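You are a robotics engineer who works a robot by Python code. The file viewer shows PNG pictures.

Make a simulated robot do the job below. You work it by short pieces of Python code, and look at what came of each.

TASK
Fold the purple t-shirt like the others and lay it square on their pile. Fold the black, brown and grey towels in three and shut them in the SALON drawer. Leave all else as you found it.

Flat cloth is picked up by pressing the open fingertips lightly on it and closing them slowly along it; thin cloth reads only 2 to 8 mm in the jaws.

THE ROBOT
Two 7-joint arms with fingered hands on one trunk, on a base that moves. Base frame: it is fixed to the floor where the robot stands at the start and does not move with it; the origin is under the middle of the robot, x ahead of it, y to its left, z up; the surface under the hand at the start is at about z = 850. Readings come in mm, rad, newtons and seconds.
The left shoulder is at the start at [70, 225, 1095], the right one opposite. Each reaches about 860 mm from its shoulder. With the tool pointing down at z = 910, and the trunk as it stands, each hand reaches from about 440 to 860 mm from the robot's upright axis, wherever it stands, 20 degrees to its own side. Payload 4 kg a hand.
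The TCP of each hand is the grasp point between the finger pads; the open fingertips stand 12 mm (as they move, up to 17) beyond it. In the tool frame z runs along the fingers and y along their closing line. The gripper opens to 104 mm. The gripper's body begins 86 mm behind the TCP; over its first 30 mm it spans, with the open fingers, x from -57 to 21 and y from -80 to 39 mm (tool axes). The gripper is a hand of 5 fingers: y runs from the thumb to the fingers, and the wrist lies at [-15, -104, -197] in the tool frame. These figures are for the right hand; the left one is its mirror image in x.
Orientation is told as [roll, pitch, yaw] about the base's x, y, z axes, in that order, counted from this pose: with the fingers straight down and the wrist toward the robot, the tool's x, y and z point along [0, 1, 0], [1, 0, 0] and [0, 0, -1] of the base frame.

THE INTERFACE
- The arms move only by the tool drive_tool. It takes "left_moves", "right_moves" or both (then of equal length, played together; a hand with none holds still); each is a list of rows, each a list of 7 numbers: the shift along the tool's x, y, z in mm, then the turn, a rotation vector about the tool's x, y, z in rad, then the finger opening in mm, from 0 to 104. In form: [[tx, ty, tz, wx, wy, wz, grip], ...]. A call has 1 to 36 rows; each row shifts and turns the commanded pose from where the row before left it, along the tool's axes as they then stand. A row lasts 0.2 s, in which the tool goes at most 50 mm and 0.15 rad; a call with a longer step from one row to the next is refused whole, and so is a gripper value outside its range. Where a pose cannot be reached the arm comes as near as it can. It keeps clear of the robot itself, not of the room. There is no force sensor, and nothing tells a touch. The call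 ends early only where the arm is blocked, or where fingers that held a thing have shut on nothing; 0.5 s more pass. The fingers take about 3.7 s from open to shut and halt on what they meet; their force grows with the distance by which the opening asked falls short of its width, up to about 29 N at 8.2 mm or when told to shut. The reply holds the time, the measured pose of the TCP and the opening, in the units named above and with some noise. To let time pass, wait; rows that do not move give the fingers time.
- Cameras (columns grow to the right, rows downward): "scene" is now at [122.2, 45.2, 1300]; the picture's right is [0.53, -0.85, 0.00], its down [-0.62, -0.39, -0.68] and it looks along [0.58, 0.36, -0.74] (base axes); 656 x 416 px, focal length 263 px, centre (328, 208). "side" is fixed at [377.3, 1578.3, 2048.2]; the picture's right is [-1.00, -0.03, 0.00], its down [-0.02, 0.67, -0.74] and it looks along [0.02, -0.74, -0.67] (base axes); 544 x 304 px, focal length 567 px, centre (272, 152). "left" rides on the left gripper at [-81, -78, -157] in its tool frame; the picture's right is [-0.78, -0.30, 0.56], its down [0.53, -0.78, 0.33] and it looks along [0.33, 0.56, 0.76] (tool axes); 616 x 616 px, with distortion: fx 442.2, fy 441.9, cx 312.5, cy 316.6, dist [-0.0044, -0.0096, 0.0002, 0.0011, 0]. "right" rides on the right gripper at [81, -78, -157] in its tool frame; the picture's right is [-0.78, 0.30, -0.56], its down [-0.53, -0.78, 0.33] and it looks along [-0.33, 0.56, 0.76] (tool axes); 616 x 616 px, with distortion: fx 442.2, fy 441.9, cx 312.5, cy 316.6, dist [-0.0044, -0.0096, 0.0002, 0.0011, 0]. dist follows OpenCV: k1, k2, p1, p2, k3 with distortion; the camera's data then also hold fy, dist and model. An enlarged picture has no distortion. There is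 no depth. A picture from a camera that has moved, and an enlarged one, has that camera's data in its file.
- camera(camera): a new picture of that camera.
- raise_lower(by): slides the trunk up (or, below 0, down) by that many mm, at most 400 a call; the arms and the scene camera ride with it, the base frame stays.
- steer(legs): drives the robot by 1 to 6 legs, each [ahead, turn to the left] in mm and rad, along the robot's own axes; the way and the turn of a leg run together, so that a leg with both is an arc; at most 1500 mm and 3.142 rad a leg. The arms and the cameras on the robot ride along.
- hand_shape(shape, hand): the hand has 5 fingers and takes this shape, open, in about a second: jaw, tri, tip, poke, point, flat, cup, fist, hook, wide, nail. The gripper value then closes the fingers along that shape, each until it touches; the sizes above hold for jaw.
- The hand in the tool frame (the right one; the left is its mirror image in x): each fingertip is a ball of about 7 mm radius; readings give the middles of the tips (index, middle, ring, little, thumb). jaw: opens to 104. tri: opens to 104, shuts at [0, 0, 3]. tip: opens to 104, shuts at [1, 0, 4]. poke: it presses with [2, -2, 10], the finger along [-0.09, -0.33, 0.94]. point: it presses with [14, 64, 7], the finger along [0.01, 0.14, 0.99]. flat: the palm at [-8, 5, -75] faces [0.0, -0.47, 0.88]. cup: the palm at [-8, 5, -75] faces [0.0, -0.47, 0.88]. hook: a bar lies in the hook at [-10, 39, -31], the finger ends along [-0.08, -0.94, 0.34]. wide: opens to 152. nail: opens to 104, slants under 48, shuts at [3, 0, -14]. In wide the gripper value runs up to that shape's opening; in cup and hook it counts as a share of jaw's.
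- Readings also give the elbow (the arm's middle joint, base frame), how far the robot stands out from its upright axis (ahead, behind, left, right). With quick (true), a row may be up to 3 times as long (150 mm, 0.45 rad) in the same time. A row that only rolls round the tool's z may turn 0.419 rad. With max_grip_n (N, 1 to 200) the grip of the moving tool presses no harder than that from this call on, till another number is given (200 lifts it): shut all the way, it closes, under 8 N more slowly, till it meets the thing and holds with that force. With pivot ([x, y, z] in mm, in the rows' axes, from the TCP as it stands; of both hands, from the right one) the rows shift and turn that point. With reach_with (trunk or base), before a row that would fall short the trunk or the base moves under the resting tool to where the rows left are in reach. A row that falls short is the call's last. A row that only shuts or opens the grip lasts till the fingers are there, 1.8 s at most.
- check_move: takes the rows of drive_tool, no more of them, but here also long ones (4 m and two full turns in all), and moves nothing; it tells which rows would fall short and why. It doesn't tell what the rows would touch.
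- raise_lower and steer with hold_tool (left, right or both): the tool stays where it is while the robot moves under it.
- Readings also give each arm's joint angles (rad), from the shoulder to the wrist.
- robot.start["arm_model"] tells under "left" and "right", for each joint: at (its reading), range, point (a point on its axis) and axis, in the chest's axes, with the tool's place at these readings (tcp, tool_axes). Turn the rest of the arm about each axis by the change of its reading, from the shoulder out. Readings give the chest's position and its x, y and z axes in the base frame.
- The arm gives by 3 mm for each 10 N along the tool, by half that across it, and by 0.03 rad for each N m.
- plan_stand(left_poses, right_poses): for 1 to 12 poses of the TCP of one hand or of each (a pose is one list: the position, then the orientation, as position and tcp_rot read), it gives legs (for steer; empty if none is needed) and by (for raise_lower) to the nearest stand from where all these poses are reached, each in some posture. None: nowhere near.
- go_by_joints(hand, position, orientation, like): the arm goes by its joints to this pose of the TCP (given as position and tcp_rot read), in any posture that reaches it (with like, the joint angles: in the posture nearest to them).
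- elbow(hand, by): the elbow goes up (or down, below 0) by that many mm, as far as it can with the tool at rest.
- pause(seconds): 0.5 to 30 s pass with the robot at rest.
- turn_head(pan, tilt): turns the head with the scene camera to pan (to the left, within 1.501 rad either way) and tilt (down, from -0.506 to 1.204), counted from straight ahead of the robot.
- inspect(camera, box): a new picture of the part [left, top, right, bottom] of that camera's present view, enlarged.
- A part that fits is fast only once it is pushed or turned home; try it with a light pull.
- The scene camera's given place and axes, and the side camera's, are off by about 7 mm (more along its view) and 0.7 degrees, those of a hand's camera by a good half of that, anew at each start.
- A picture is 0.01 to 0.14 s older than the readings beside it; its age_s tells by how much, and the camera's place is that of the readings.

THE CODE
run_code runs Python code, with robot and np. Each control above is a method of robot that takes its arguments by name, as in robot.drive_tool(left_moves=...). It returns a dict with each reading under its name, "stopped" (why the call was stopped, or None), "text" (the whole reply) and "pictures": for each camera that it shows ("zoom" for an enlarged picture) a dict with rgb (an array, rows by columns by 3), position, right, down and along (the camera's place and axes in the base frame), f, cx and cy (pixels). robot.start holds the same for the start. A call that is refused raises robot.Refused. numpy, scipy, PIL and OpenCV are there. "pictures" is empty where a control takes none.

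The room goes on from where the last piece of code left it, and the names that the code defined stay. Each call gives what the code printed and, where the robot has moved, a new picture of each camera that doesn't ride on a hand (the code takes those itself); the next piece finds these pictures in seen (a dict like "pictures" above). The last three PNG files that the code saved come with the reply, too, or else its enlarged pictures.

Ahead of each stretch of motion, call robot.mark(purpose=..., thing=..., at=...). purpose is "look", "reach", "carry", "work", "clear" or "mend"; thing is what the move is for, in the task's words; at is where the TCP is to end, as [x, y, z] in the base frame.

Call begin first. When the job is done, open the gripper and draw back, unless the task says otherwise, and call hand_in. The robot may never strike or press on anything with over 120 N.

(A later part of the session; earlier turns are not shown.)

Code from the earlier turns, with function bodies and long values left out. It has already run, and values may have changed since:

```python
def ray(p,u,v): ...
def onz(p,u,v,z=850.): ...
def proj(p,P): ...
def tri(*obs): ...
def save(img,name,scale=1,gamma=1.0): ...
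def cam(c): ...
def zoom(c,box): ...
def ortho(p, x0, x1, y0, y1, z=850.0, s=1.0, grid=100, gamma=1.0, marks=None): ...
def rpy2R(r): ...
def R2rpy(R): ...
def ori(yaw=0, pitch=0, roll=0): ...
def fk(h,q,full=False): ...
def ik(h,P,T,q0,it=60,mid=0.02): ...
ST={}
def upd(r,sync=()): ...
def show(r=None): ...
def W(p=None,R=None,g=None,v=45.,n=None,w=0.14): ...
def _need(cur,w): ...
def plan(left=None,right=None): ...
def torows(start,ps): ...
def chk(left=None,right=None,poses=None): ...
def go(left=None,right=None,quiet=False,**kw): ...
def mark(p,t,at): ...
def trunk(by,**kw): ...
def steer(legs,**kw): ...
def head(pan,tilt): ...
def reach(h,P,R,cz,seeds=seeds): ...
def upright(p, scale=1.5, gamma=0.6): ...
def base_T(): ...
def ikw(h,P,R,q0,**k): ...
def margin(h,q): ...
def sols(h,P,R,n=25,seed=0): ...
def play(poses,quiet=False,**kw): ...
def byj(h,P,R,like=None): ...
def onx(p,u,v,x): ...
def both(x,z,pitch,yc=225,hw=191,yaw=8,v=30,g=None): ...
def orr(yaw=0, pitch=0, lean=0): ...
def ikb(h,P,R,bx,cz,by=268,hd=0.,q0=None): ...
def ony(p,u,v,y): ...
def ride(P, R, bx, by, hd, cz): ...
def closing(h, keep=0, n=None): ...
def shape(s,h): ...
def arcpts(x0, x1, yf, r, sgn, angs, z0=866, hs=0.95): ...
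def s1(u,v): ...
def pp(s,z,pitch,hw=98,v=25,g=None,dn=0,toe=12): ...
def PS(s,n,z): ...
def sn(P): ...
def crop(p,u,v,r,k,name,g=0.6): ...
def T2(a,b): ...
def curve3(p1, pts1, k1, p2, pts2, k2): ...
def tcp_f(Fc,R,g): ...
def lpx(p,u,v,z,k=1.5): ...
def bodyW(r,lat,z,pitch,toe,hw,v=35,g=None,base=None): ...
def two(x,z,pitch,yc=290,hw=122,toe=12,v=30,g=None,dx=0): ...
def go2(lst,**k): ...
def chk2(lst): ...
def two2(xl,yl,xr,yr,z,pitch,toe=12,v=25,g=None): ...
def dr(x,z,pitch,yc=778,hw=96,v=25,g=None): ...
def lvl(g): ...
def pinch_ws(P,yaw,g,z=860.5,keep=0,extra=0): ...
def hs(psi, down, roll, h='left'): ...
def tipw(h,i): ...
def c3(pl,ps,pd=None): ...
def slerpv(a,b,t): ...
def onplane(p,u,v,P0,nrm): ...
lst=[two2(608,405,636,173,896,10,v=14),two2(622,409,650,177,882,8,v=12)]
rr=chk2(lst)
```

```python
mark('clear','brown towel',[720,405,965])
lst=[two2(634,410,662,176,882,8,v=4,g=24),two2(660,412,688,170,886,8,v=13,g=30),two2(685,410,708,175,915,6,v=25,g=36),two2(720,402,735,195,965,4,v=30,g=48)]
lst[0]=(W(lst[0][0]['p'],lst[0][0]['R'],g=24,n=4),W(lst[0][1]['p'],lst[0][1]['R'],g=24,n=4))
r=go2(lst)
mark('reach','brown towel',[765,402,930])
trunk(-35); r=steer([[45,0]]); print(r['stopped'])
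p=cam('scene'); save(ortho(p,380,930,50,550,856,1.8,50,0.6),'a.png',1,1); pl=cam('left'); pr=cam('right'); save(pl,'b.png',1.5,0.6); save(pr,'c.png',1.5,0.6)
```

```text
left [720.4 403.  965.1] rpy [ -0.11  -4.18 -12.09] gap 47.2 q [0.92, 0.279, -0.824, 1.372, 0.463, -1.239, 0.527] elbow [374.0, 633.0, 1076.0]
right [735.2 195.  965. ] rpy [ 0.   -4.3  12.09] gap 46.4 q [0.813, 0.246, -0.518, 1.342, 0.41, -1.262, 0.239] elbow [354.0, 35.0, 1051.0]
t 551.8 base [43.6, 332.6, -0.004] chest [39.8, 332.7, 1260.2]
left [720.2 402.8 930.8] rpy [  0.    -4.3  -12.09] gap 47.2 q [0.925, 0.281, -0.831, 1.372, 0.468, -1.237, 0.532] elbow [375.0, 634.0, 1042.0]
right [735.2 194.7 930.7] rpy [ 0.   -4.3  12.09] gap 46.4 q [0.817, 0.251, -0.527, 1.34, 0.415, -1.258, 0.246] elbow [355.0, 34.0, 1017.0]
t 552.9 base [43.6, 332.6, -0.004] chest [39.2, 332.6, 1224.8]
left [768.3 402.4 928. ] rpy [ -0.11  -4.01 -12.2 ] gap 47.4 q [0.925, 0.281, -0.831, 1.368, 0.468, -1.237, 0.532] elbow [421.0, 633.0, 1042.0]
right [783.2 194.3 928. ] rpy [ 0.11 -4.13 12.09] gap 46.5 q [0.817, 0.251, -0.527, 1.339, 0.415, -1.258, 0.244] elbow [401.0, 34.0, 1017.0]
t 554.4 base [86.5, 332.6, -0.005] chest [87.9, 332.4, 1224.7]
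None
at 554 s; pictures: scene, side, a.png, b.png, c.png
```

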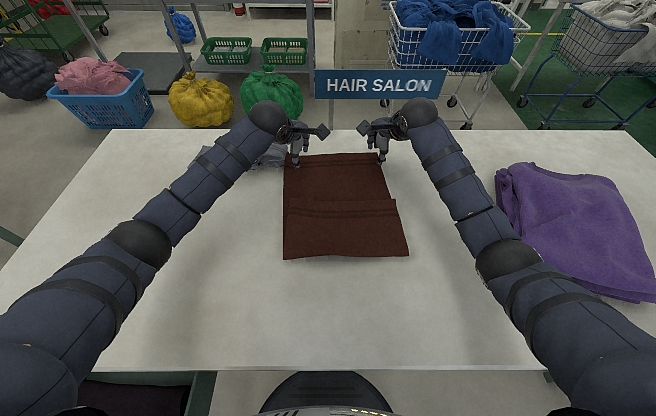

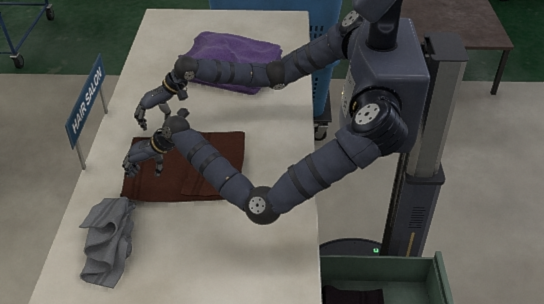

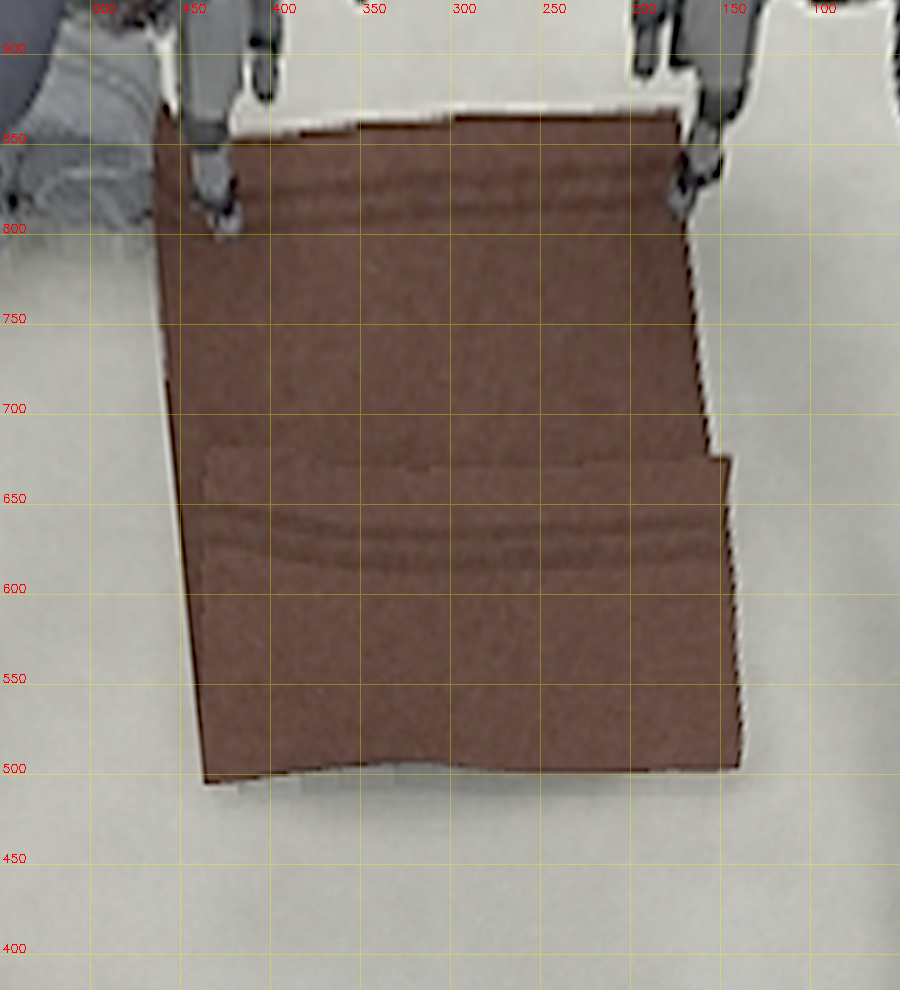

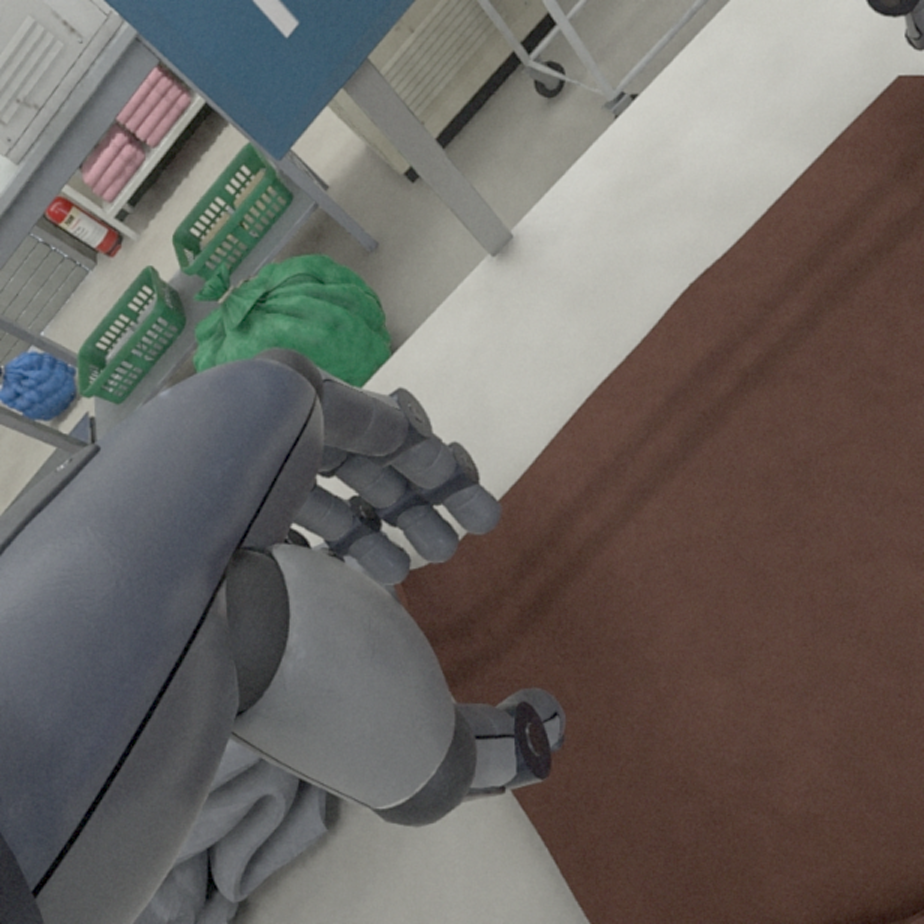

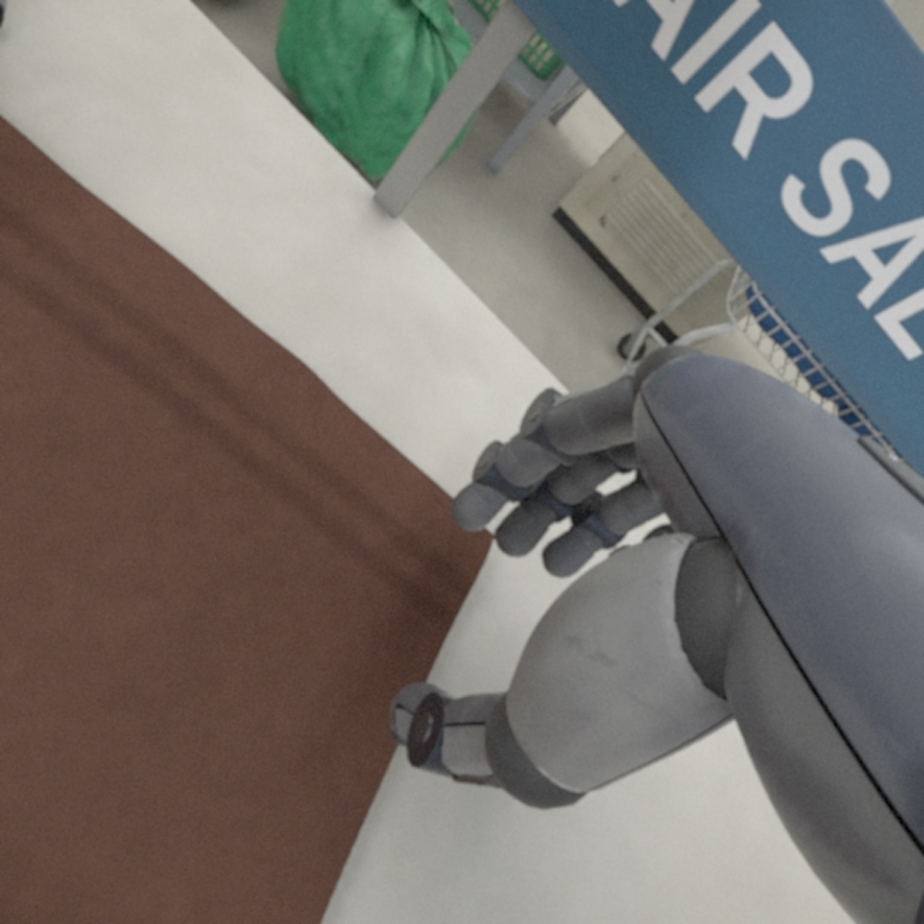

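```python
for q in [(897,76),(690,287),(580,408),(500,497),(400,595),(515,795),(588,920)]: print('L',q,np.round(lpx(pl,*q,856)), onz(pl,q[0]/1.5,q[1]/1.5,856).round())
for q in [(494,537),(0,116),(310,368),(440,490),(430,675),(322,920)]: print('R',q,onz(pr,q[0]/1.5,q[1]/1.5,856).round())
print(lvl(48),lvl(34),lvl(6))
print(ST['left_fingertips'],ST['right_fingertips'])
save(zoom('side',[100,160,170,230]),'a.png',1,0.6)
```

```text
L (897, 76) [872. 165. 856.] [866. 166. 856.]
L (690, 287) [867. 278. 856.] [861. 278. 856.]
L (580, 408) [860. 346. 856.] [854. 345. 856.]
L (500, 497) [854. 399. 856.] [848. 397. 856.]
L (400, 595) [853. 466. 856.] [846. 463. 856.]
L (515, 795) [747. 457. 856.] [743. 455. 856.]
L (588, 920) [702. 453. 856.] [699. 451. 856.]
R (494, 537) [869. 166. 856.]
R (0, 116) [851. 419. 856.]
R (310, 368) [866. 277. 856.]
R (440, 490) [867. 200. 856.]
R (430, 675) [796. 161. 856.]
R (322, 920) [710. 153. 856.]
2.1832246461290494 2.807447169605124 6.562427868634154
[[-5.9, 31.2, 4.9], [11.1, 30.7, 4.6], [27.6, 31.8, 0.4], [41.8, 33.9, -11.8], [-0.2, -30.7, 3.1]] [[5.6, 31.4, 3.5], [-10.9, 30.7, 3.9], [-27.9, 30.8, 1.4], [-43.1, 33.3, -12.2], [0.4, -31.7, 3.1]]
at 554 s; pictures: a.png
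```

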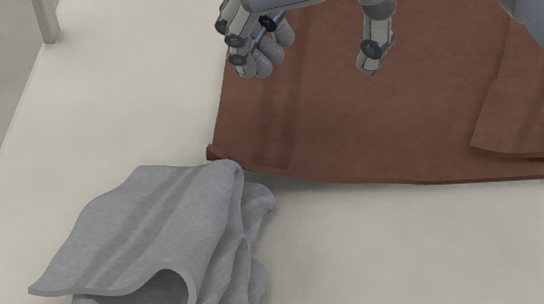

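```python
PLp=np.array([813,413.]); PRp=np.array([828,199.]); yl,yr=-4,12; g=48
L=[W([*PLp,884],ori(yl,lvl(g)),g=g,v=25),W([*PLp,860.5],ori(yl,lvl(g)),v=8)]
Rr=[W([*PRp,884],ori(yr,lvl(g)),g=g,v=25),W([*PRp,860.5],ori(yr,lvl(g)),v=8)]
L2=pinch_ws(PLp,yl,g,keep=-1); R2=pinch_ws(PRp,yr,g,keep=-1)
rr=chk(L+L2,Rr+R2); print(rr['text'][:300])
if 'every row' in rr['text']:
    mark('reach','brown towel',[813,413,860.5])
    go(L,Rr)
    print(ST['left_fingertips'],ST['right_fingertips'])
    save(cam('left'),'a.png',1,0.6); save(cam('right'),'b.png',1,0.6)
```

```text
check 19 rows: every row is in reach
left fingertips at the last pose, as now bent (base frame): [[818.0, 406.0, 863.0], [819.0, 423.0, 863.0], [820.0, 440.0, 867.0], [822.0, 454.0, 879.0], [757.0, 417.0, 856.0]]
right fingertips at the last pose, as now bent (base frame): [[831.0, 206.0, 862.0], [835.0, 190.0, 862.0], [838.0, 173.0, 866.0], [842.0, 159.0, 878.0], [771.0, 188.0, 856.0]]
every row is in reach
left fingertips at the last pose, as now bent (base frame): [[818.0, 406.0, 863.0], [819.0, 423.0, 863.0], [820.0, 440.0, 867.0], [822.0, 454.0, 879.0], [757.0, 417.0, 856.0]]
right fingertips at the last pose, as now bent (base frame): [[831.0, 206.0, 862.0], [835.0, 190.0, 86
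left [810.4 412.9 864.7] rpy [-0.11 -2.41 -4.18] gap 47.5 q [0.951, 0.15, -0.836, 0.988, 0.379, -1.058, 0.571] elbow [431.0, 590.9, 1045.0]
right [825.6 199.4 866. ] rpy [ 0.23 -2.52 12.09] gap 47.2 q [0.908, 0.14, -0.546, 0.913, 0.424, -1.011, 0.134] elbow [423.0, 70.0, 1036.0]
t 556.0 base [86.2, 332.6, -0.005] chest [83.5, 332.6, 1225.0]
[[-5.9, 31.2, 4.9], [11.1, 30.7, 4.6], [27.6, 31.8, 0.4], [41.8, 33.9, -11.8], [-0.2, -30.7, 3.1]] [[5.6, 31.4, 3.5], [-10.9, 30.7, 3.9], [-27.9, 30.8, 1.4], [-43.1, 33.3, -12.2], [0.2, -33.1, 2.6]]
at 556 s; pictures: scene, side, a.png, b.png
```

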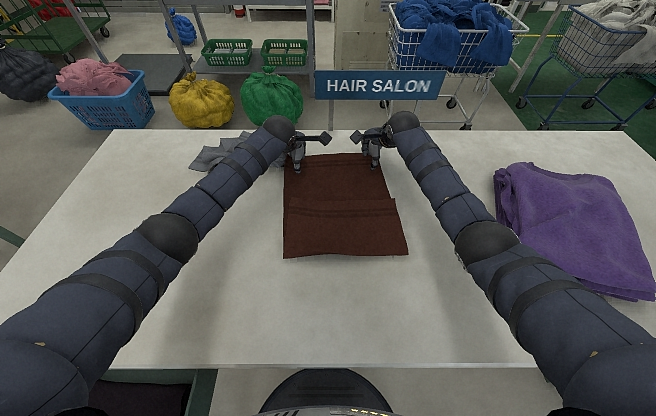

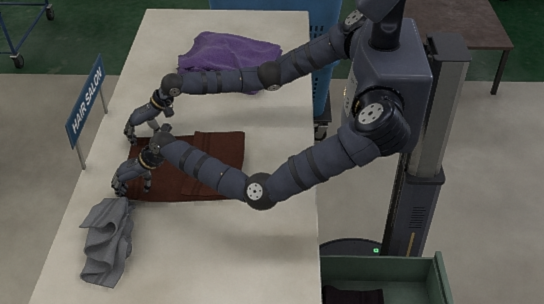

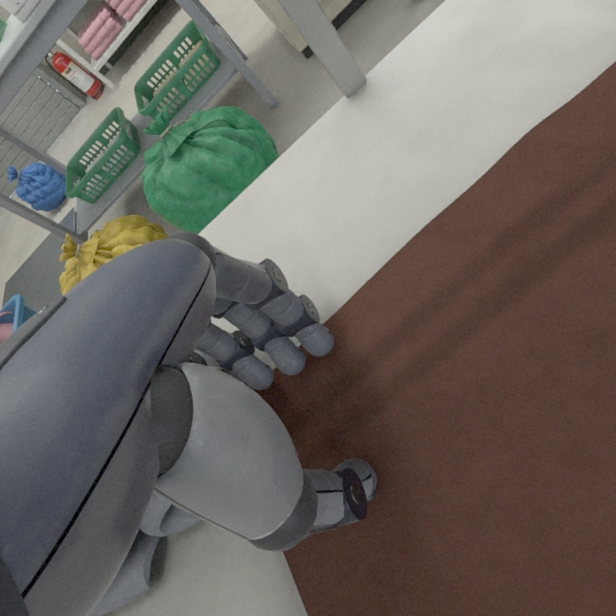

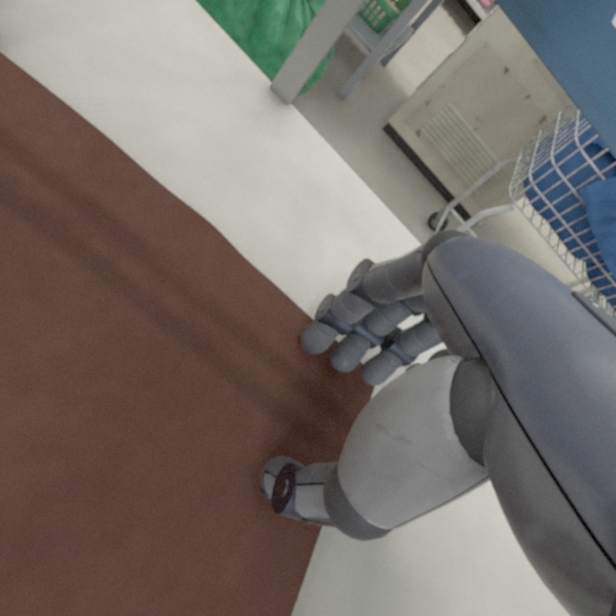

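```python
mark('work','brown towel',[789,415,862])
L2=pinch_ws(PLp,yl,g,z=862,keep=-1); R2=pinch_ws(PRp,yr,g,z=862,keep=-1)
r=go(L2,R2,max_grip_n=10)
print(ST['left_fingertips'],ST['right_fingertips'])
save(cam('left'),'a.png',1,0.6); save(cam('right'),'b.png',1,0.6); save(zoom('side',[100,100,210,220]),'c.png',1.2,0.6)
```

```text
left [786.8 414.6 864.6] rpy [ 0.11 -6.88 -3.72] gap 10.0 q [0.848, 0.229, -0.845, 1.216, 0.274, -1.082, 0.679] elbow [408.0, 616.0, 1020.0]
right [802.3 193.7 864.8] rpy [-0.11 -6.82 12.2 ] gap 10.8 q [0.773, 0.213, -0.538, 1.157, 0.377, -1.016, 0.201] elbow [393.0, 46.0, 1004.0]
t 559.1 base [86.2, 332.6, -0.005] chest [84.8, 332.5, 1224.8]
[[-6.1, 10.8, 4.3], [11.0, 11.0, 2.7], [28.0, 7.5, 0.8], [42.0, 10.0, -12.1], [-1.2, -5.9, 0.8]] [[6.6, 11.0, 3.7], [-11.2, 12.6, 4.1], [-27.5, 8.0, -0.4], [-42.7, 10.1, -12.8], [1.2, -6.6, 1.6]]
at 559 s; pictures: scene, side, a.png, b.png, c.png
```

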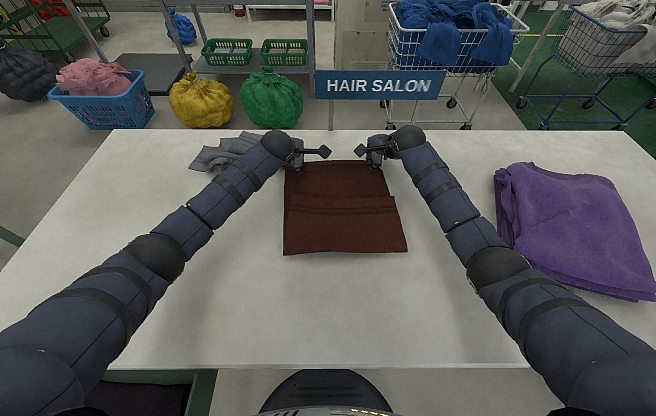

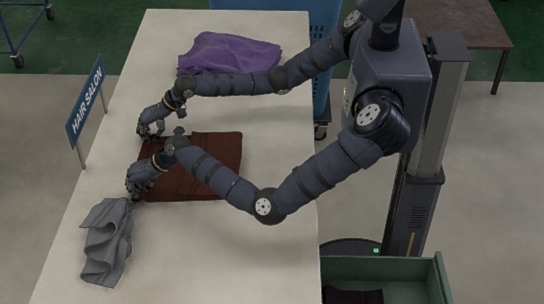

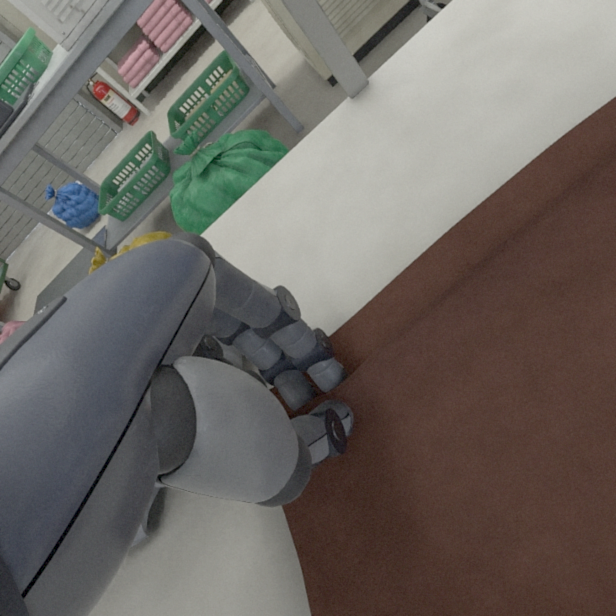

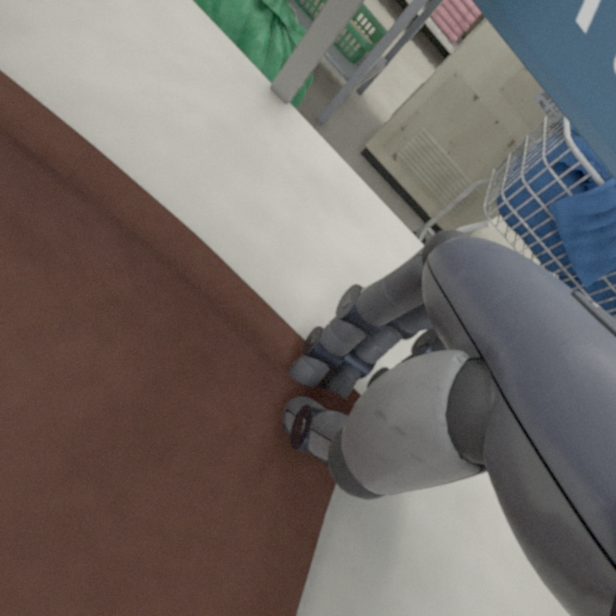

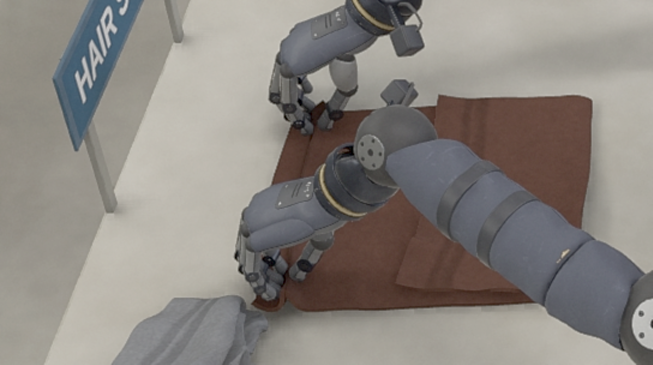

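```python
p=cam('scene'); save(ortho(p,380,930,50,550,856,1.8,50,0.6),'a.png',1,1)
def w2(xl,yl_,xr,yr_,z,pitch,v=20,g=None,al=-5,ar=12):
    return W([xl,yl_,z],ori(al,pitch),v=v,g=g),W([xr,yr_,z],ori(ar,pitch),v=v,g=g)
lst=[w2(786,414,801,194,880,7,v=8),w2(768,412,783,192,922,7,v=16)]
mark('work','brown towel',[768,412,922])
r=go2(lst)
print(ST['left_fingertips'],ST['right_fingertips'])
save(cam('left'),'b.png',1,0.6); save(cam('right'),'c.png',1,0.6)
```

```text
left [766.  411.9 924.4] rpy [ 0.23 -7.22 -4.98] gap 9.6 q [0.881, 0.288, -0.836, 1.421, 0.33, -1.253, 0.684] elbow [412.0, 636.0, 1031.0]
right [780.4 191.7 923.5] rpy [-0.29 -7.1  12.2 ] gap 5.7 q [0.77, 0.264, -0.513, 1.379, 0.386, -1.204, 0.246] elbow [390.0, 30.0, 1006.0]
t 561.6 base [86.2, 332.6, -0.005] chest [85.3, 332.4, 1224.8]
[[-6.1, 10.8, 4.3], [11.0, 11.0, 2.7], [28.1, 6.1, 0.9], [42.1, 8.6, -12.2], [-1.2, -5.9, 0.8]] [[6.6, 11.0, 3.7], [-10.8, 9.9, 3.5], [-28.6, 3.5, -0.3], [-42.1, 6.1, -12.5], [0.9, -7.2, 1.5]]
at 562 s; pictures: scene, side, a.png, b.png, c.png
```

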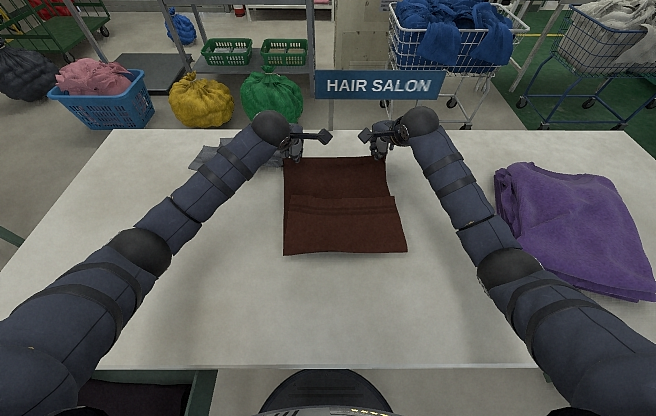

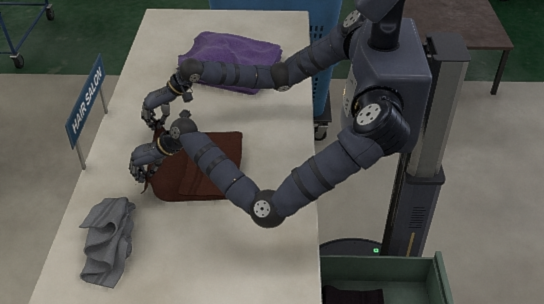

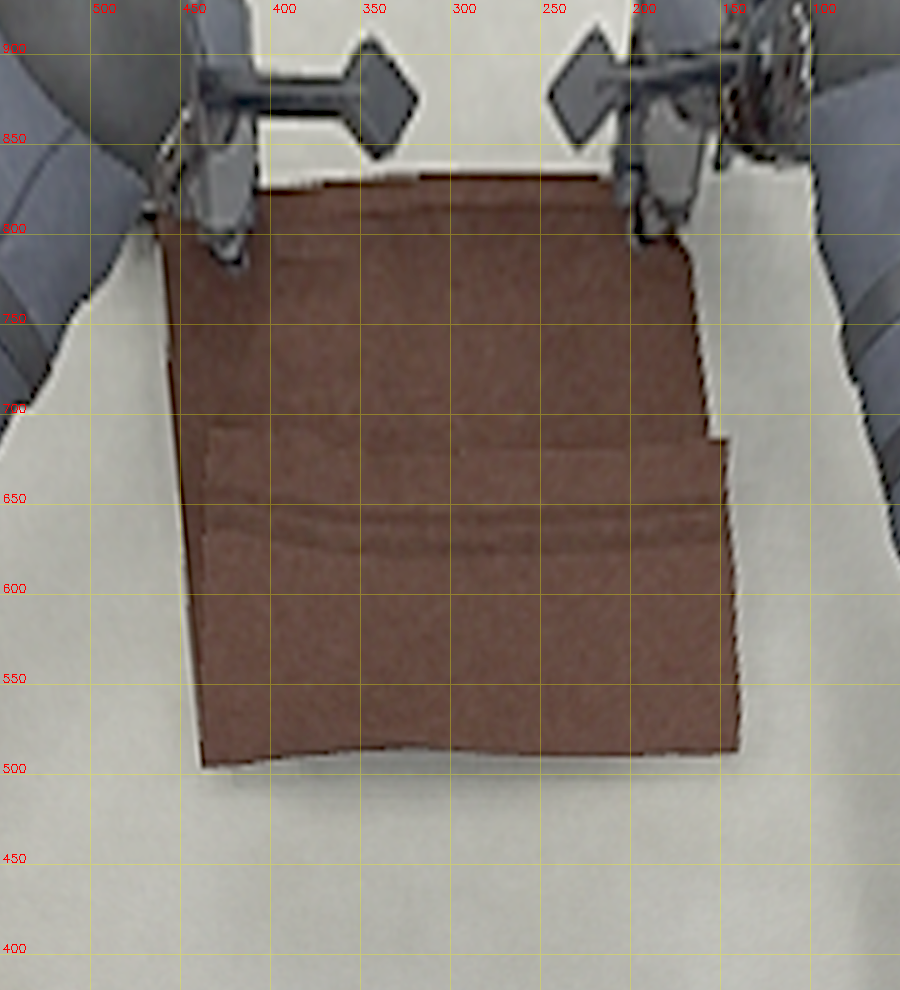

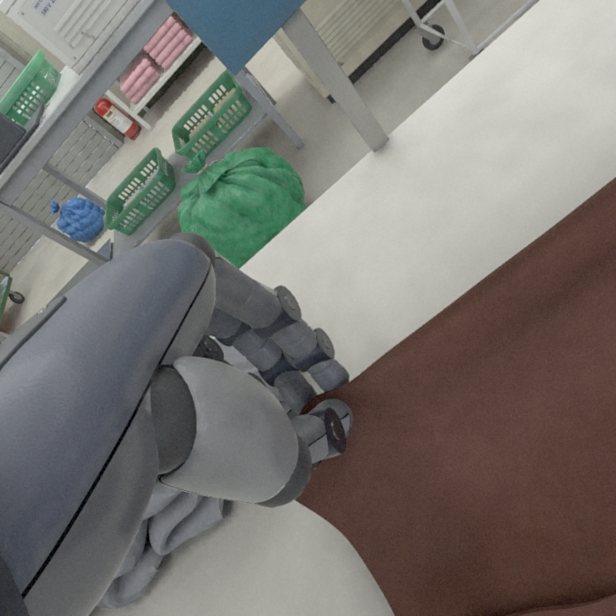

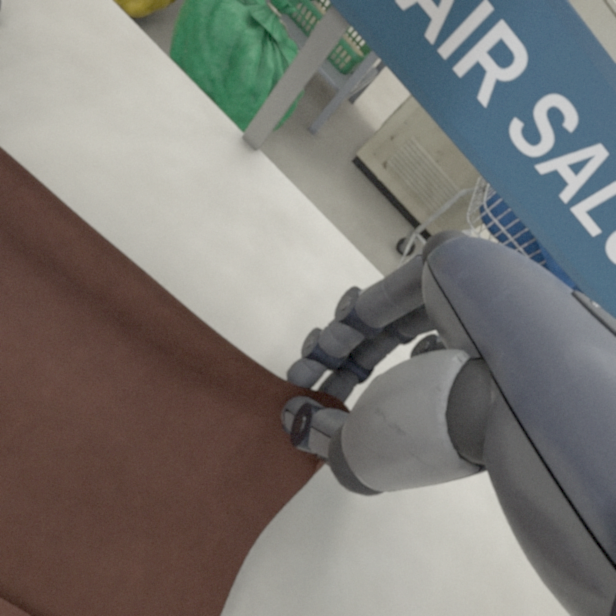

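```python
lst=[w2(738,409,746,189,953,7,v=20),w2(688,405,688,184,964,7,v=22),w2(640,401,634,180,945,7,v=20),w2(610,399,602,177,915,7,v=16),w2(598,398,589,176,896,7,v=12)]
rr=chk2(lst); print(rr['text'][:100])
if 'every row' in rr['text']:
    mark('work','brown towel',[598,398,896])
    r=go2(lst)
    print(ST['left_fingertips'],ST['right_fingertips'])
    p=cam('scene'); save(ortho(p,400,800,50,550,865,1.8,50,0.6),'a.png',1,1); save(zoom('side',[140,100,290,230]),'b.png',1.5,0.6); save(cam('right'),'c.png',1,0.6)
```

```text
check 14 rows: every row is in reach
left fingertips at the last pose, as now bent (base frame): [[607.0, 391.0, 895.0], [608.0, 408.0, 896.0], [605.0, 425.0, 898.0], [607.0, 439.0, 911.0], [590.0, 397.0, 896.0]]
right fingertips at the last pose, as now bent (base frame): [[596.0, 184.0, 895.0], [599.0, 167.0, 895.0], [596.0, 149.0, 898.0], [600.0, 136.0, 911.0], [580.0, 175.0, 895.0]]
every row is in reach
left fingertips at the last pose, as now bent (base frame): [[607.0, 391.0, 89
left [595.9 397.3 898.5] rpy [ 0.11 -7.28 -4.98] gap 9.6 q [0.579, 0.438, -0.925, 2.039, 0.131, -1.525, 0.93] elbow [334.0, 682.0, 975.0]
right [585.6 175.7 897.2] rpy [-0.29 -7.22 12.2 ] gap 5.5 q [0.271, 0.511, -0.478, 2.142, 0.288, -1.381, 0.473] elbow [249.0, -47.0, 948.0]
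t 564.9 base [86.2, 332.6, -0.005] chest [85.0, 332.4, 1224.5]
[[-6.1, 10.8, 4.3], [11.0, 11.0, 2.7], [28.1, 6.1, 0.9], [42.1, 8.6, -12.2], [-1.2, -5.9, 0.8]] [[6.6, 11.0, 3.7], [-10.8, 9.9, 3.5], [-28.6, 3.5, -0.3], [-42.1, 6.1, -12.5], [0.9, -7.2, 1.5]]
at 565 s; pictures: scene, side, a.png, b.png, c.png
```

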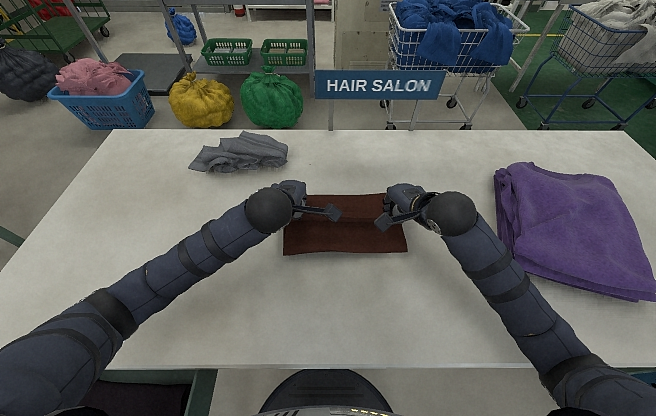

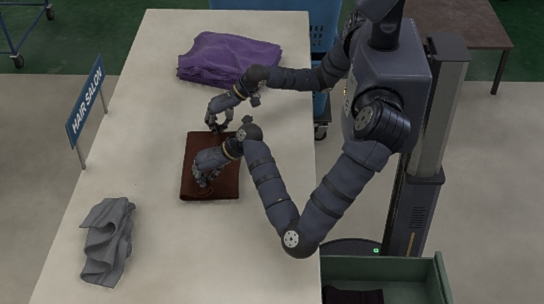

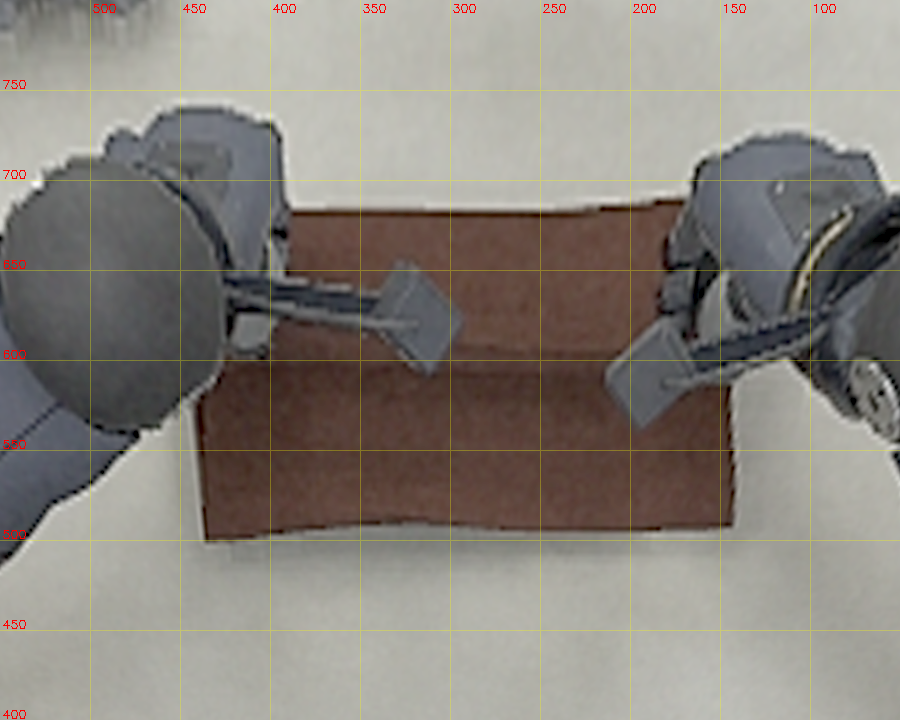

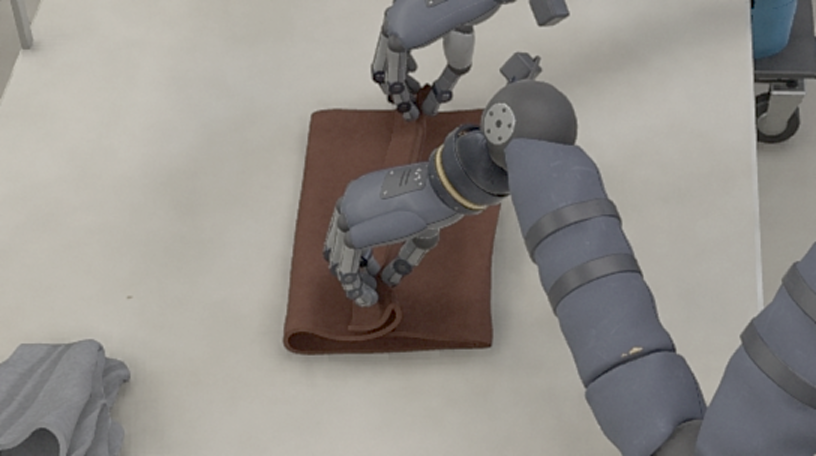

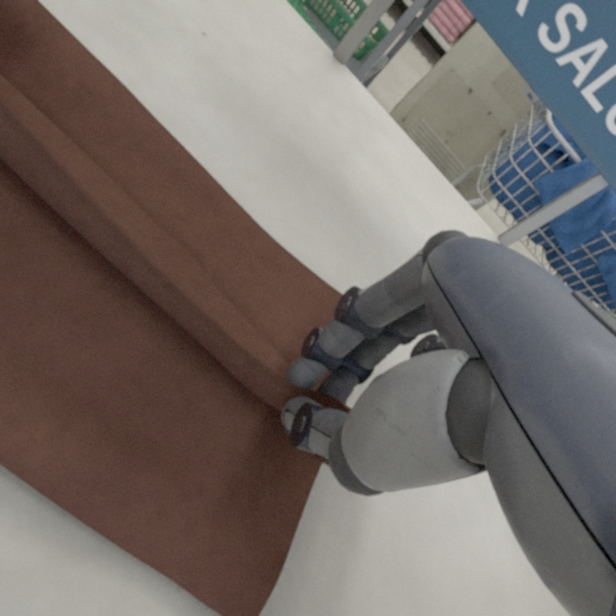

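```python
def nW(pair,n): 
    for w in pair: w['n']=n
    return pair
lst=[nW(w2(592,398,583,176,896,7,g=26),4),w2(586,398,577,178,925,5,v=15,g=34),w2(610,394,610,190,950,0,v=22,g=42,al=-8),w2(650,392,655,198,935,-5,v=22,g=48,al=-9,ar=13)]
rr=chk2(lst); print(rr['text'][:100])
if 'every row' in rr['text']:
    mark('clear','brown towel',[650,392,935])
    r=go2(lst)
    p=cam('scene'); save(ortho(p,400,800,50,550,865,1.8,50,0.6),'a.png',1,1); save(zoom('side',[140,100,290,230]),'b.png',1.5,0.6); pr=cam('right'); pl=cam('left'); save(pr,'c.png',1.5,0.6)
```

```text
check 11 rows: every row is in reach
left fingertips at the last pose, as now bent (base frame): [[657.0, 384.0, 932.0], [660.0, 401.0, 933.0], [658.0, 419.0, 936.0], [664.0, 432.0, 948.0], [642.0, 392.0, 937.0]]
right fingertips at the last pose, as now bent (base frame): [[661.0, 206.0, 932.0], [664.0, 189.0, 932.0], [662.0, 171.0, 937.0], [668.0, 158.0, 948.0], [645.0, 197.0, 935.0]]
every row is in reach
left fingertips at the last pose, as now bent (base frame): [[657.0, 384.0, 93
left [647.6 391.6 937.7] rpy [-0.23  4.81 -9.  ] gap 47.9 q [0.803, 0.323, -0.817, 1.765, 0.459, -1.63, 0.719] elbow [394.0, 647.0, 1014.0]
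right [652.1 197.4 936.9] rpy [-0.11  5.1  12.89] gap 46.8 q [0.648, 0.346, -0.52, 1.801, 0.454, -1.642, 0.382] elbow [356.0, 4.0, 985.0]
t 567.8 base [86.2, 332.6, -0.005] chest [84.8, 332.3, 1225.1]
at 568 s; pictures: scene, side, a.png, b.png, c.png
```

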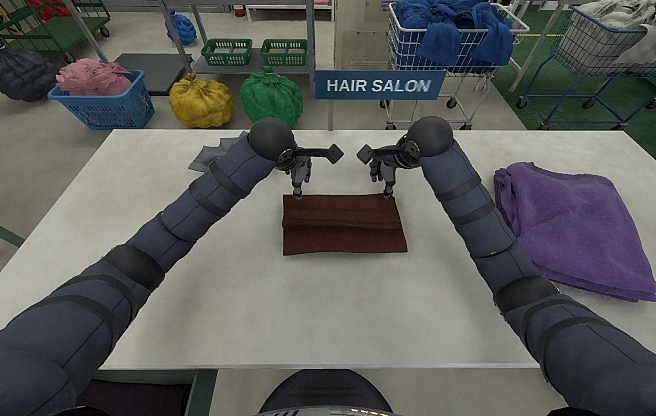

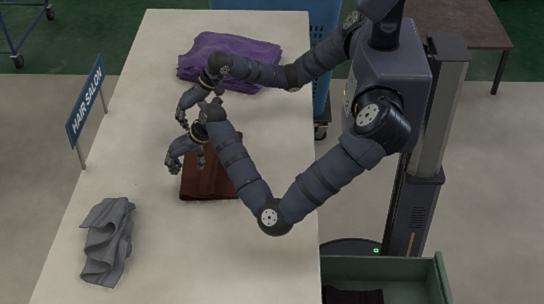

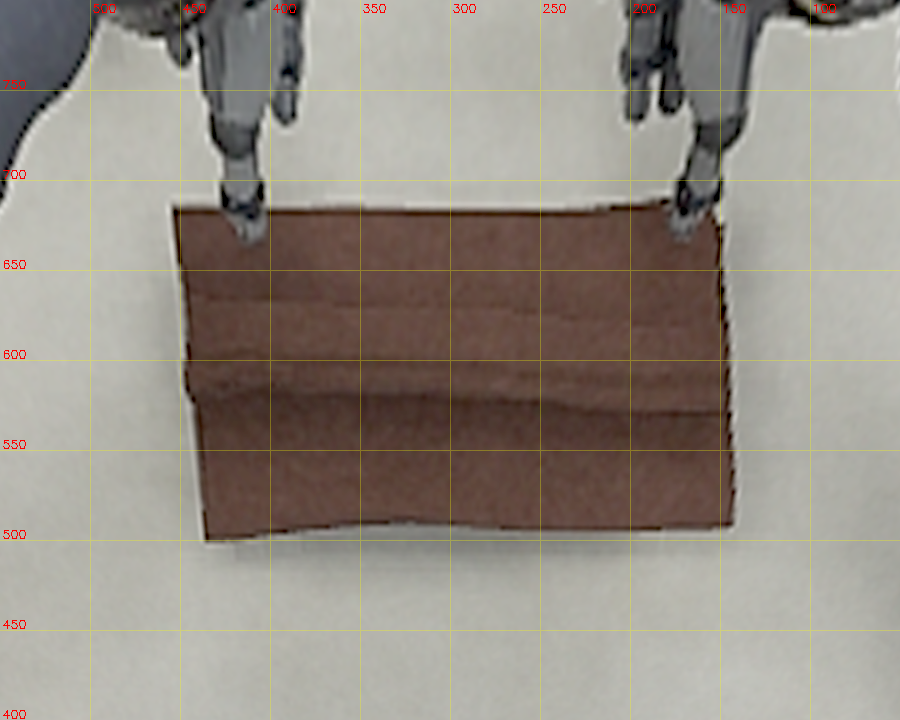

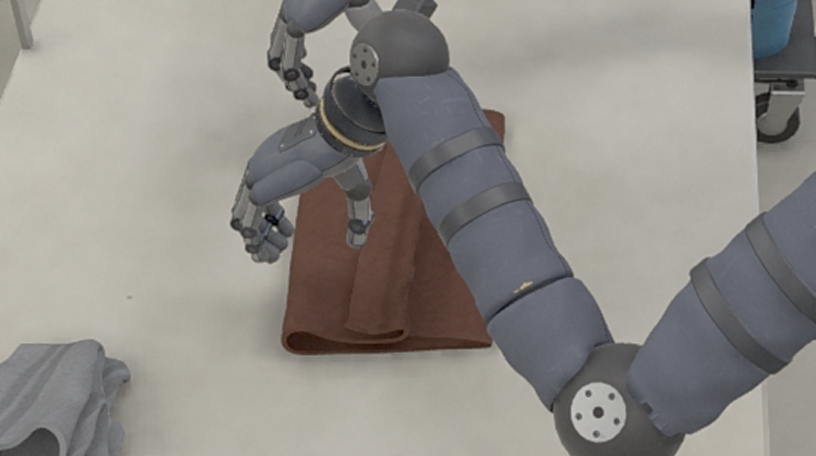

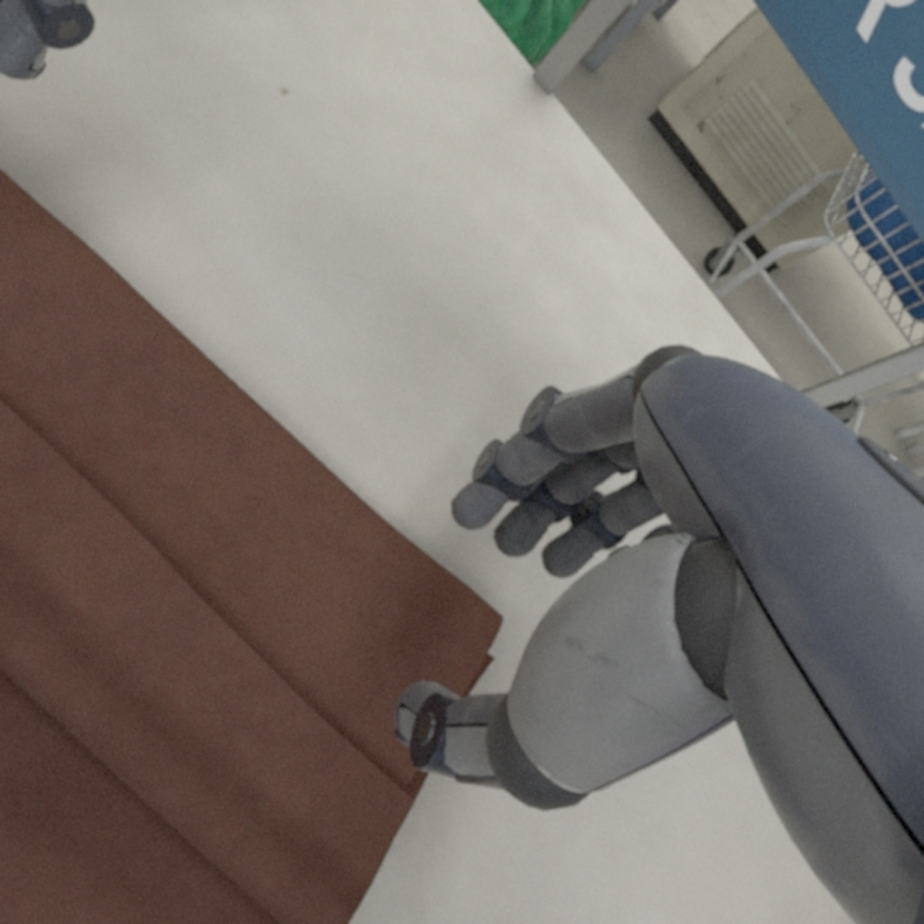

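```python
for q in [(0,170),(105,262),(400,535),(502,617),(412,795),(0,398)]: print('R',q,onz(pr,q[0]/1.5,q[1]/1.5,868).round())
save(pl,'a.png',1.5,0.6)
```

```text
R (0, 170) [679. 391. 868.]
R (105, 262) [682. 349. 868.]
R (400, 535) [686. 206. 868.]
R (502, 617) [692. 150. 868.]
R (412, 795) [616. 143. 868.]
R (0, 398) [625. 331. 868.]
at 568 s; pictures: a.png
```

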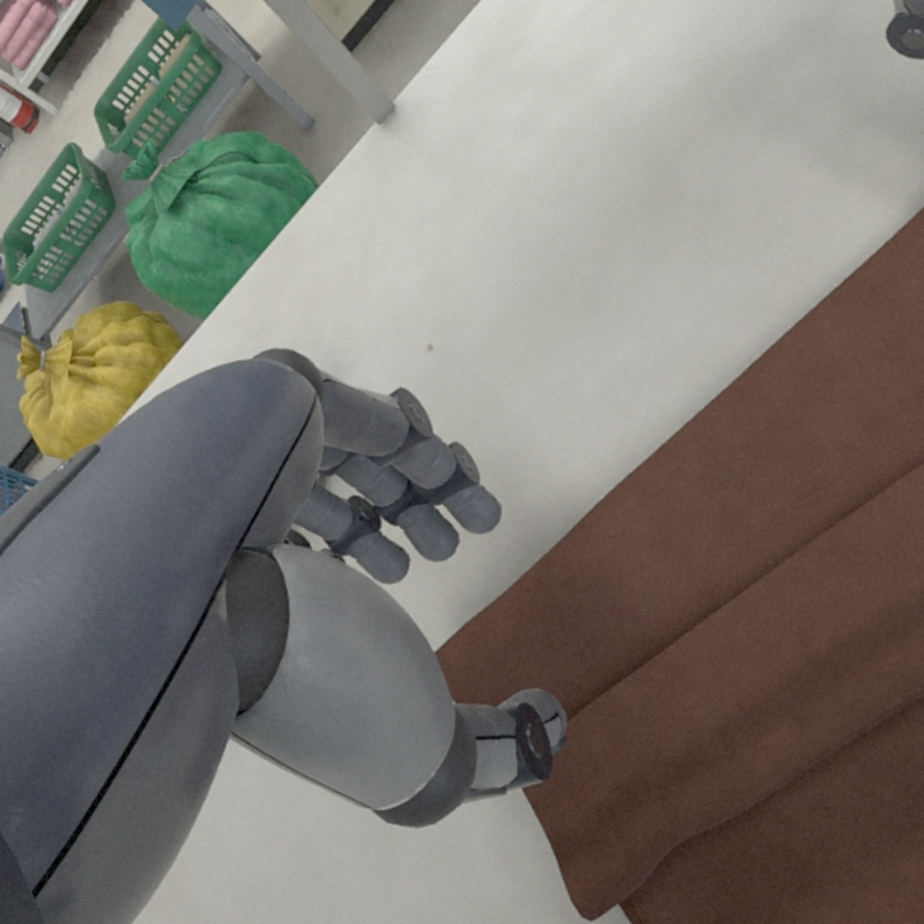

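```python
def w3(dx,z,pitch,g=None,v=20,n=None):
    return W([667+dx,398.5,z],ori(-9.5,pitch),g=g,v=v,n=n),W([673+dx,204.5,z],ori(12.5,pitch),g=g,v=v,n=n)
lst=[w3(0,895,-8,g=42,v=22),w3(0,867.5,-8,v=9)]
cl=[w3(-16,865.5,-4,g=0,n=8),(W(n=4),W(n=4))]
rr=chk2(lst+cl); print(rr['text'][:100])
if 'every row' in rr['text']:
    mark('reach','brown towel',[667,398.5,867.5])
    go2(lst)
    save(cam('left'),'a.png',1,0.6)
    mark('work','brown towel',[651,398.5,865.5])
    go2(cl,max_grip_n=15)
    print(ST['left_fingertips'],ST['right_fingertips'])
    save(cam('right'),'b.png',1,0.6); save(zoom('side',[140,100,290,230]),'c.png',1.5,0.6)
```

```text
check 19 rows: every row is in reach
left fingertips at the last pose, as now bent (base frame): [[679.0, 387.0, 862.0], [682.0, 404.0, 862.0], [685.0, 421.0, 866.0], [690.0, 434.0, 877.0], [618.0, 404.0, 867.0]]
right fingertips at the last pose, as now bent (base frame): [[683.0, 217.0, 861.0], [687.0, 200.0, 861.0], [691.0, 183.0, 865.0], [697.0, 169.0, 877.0], [624.0, 196.0, 867.0]]
every row is in reach
left fingertips at the last pose, as now bent (base frame): [[679.0, 387.0, 86
left [665.4 398.4 869.5] rpy [-0.11  7.79 -9.28] gap 42.9 q [0.75, 0.309, -0.841, 1.583, 0.442, -1.47, 0.654] elbow [383.0, 642.0, 1001.0]
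right [670.1 204.4 869.5] rpy [ 0.11  7.91 12.72] gap 42.8 q [0.614, 0.304, -0.565, 1.609, 0.414, -1.491, 0.347] elbow [351.0, 18.0, 975.0]
t 569.6 base [86.2, 332.6, -0.005] chest [85.0, 332.4, 1225.1]
left [649.1 397.8 869.9] rpy [-0.17  3.9  -9.51] gap 3.1 q [0.689, 0.349, -0.85, 1.7, 0.38, -1.449, 0.703] elbow [367.0, 655.0, 990.0]
right [655.2 204.2 868.8] rpy [ 0.11  3.5  12.72] gap 9.3 q [0.534, 0.342, -0.56, 1.726, 0.374, -1.442, 0.38] elbow [328.0, 6.0, 963.0]
t 572.5 base [86.2, 332.6, -0.005] chest [84.5, 332.3, 1225.1]
[[-5.8, 6.4, 3.8], [10.4, 6.1, 4.8], [28.4, 0.2, -0.7], [42.0, 2.0, -12.7], [-0.7, -14.4, 2.5]] [[6.4, 12.1, 4.1], [-10.7, 11.9, 4.6], [-28.0, 7.3, 0.0], [-43.2, 8.4, -13.0], [2.1, -4.6, -0.2]]
at 573 s; pictures: scene, side, a.png, b.png, c.png
```

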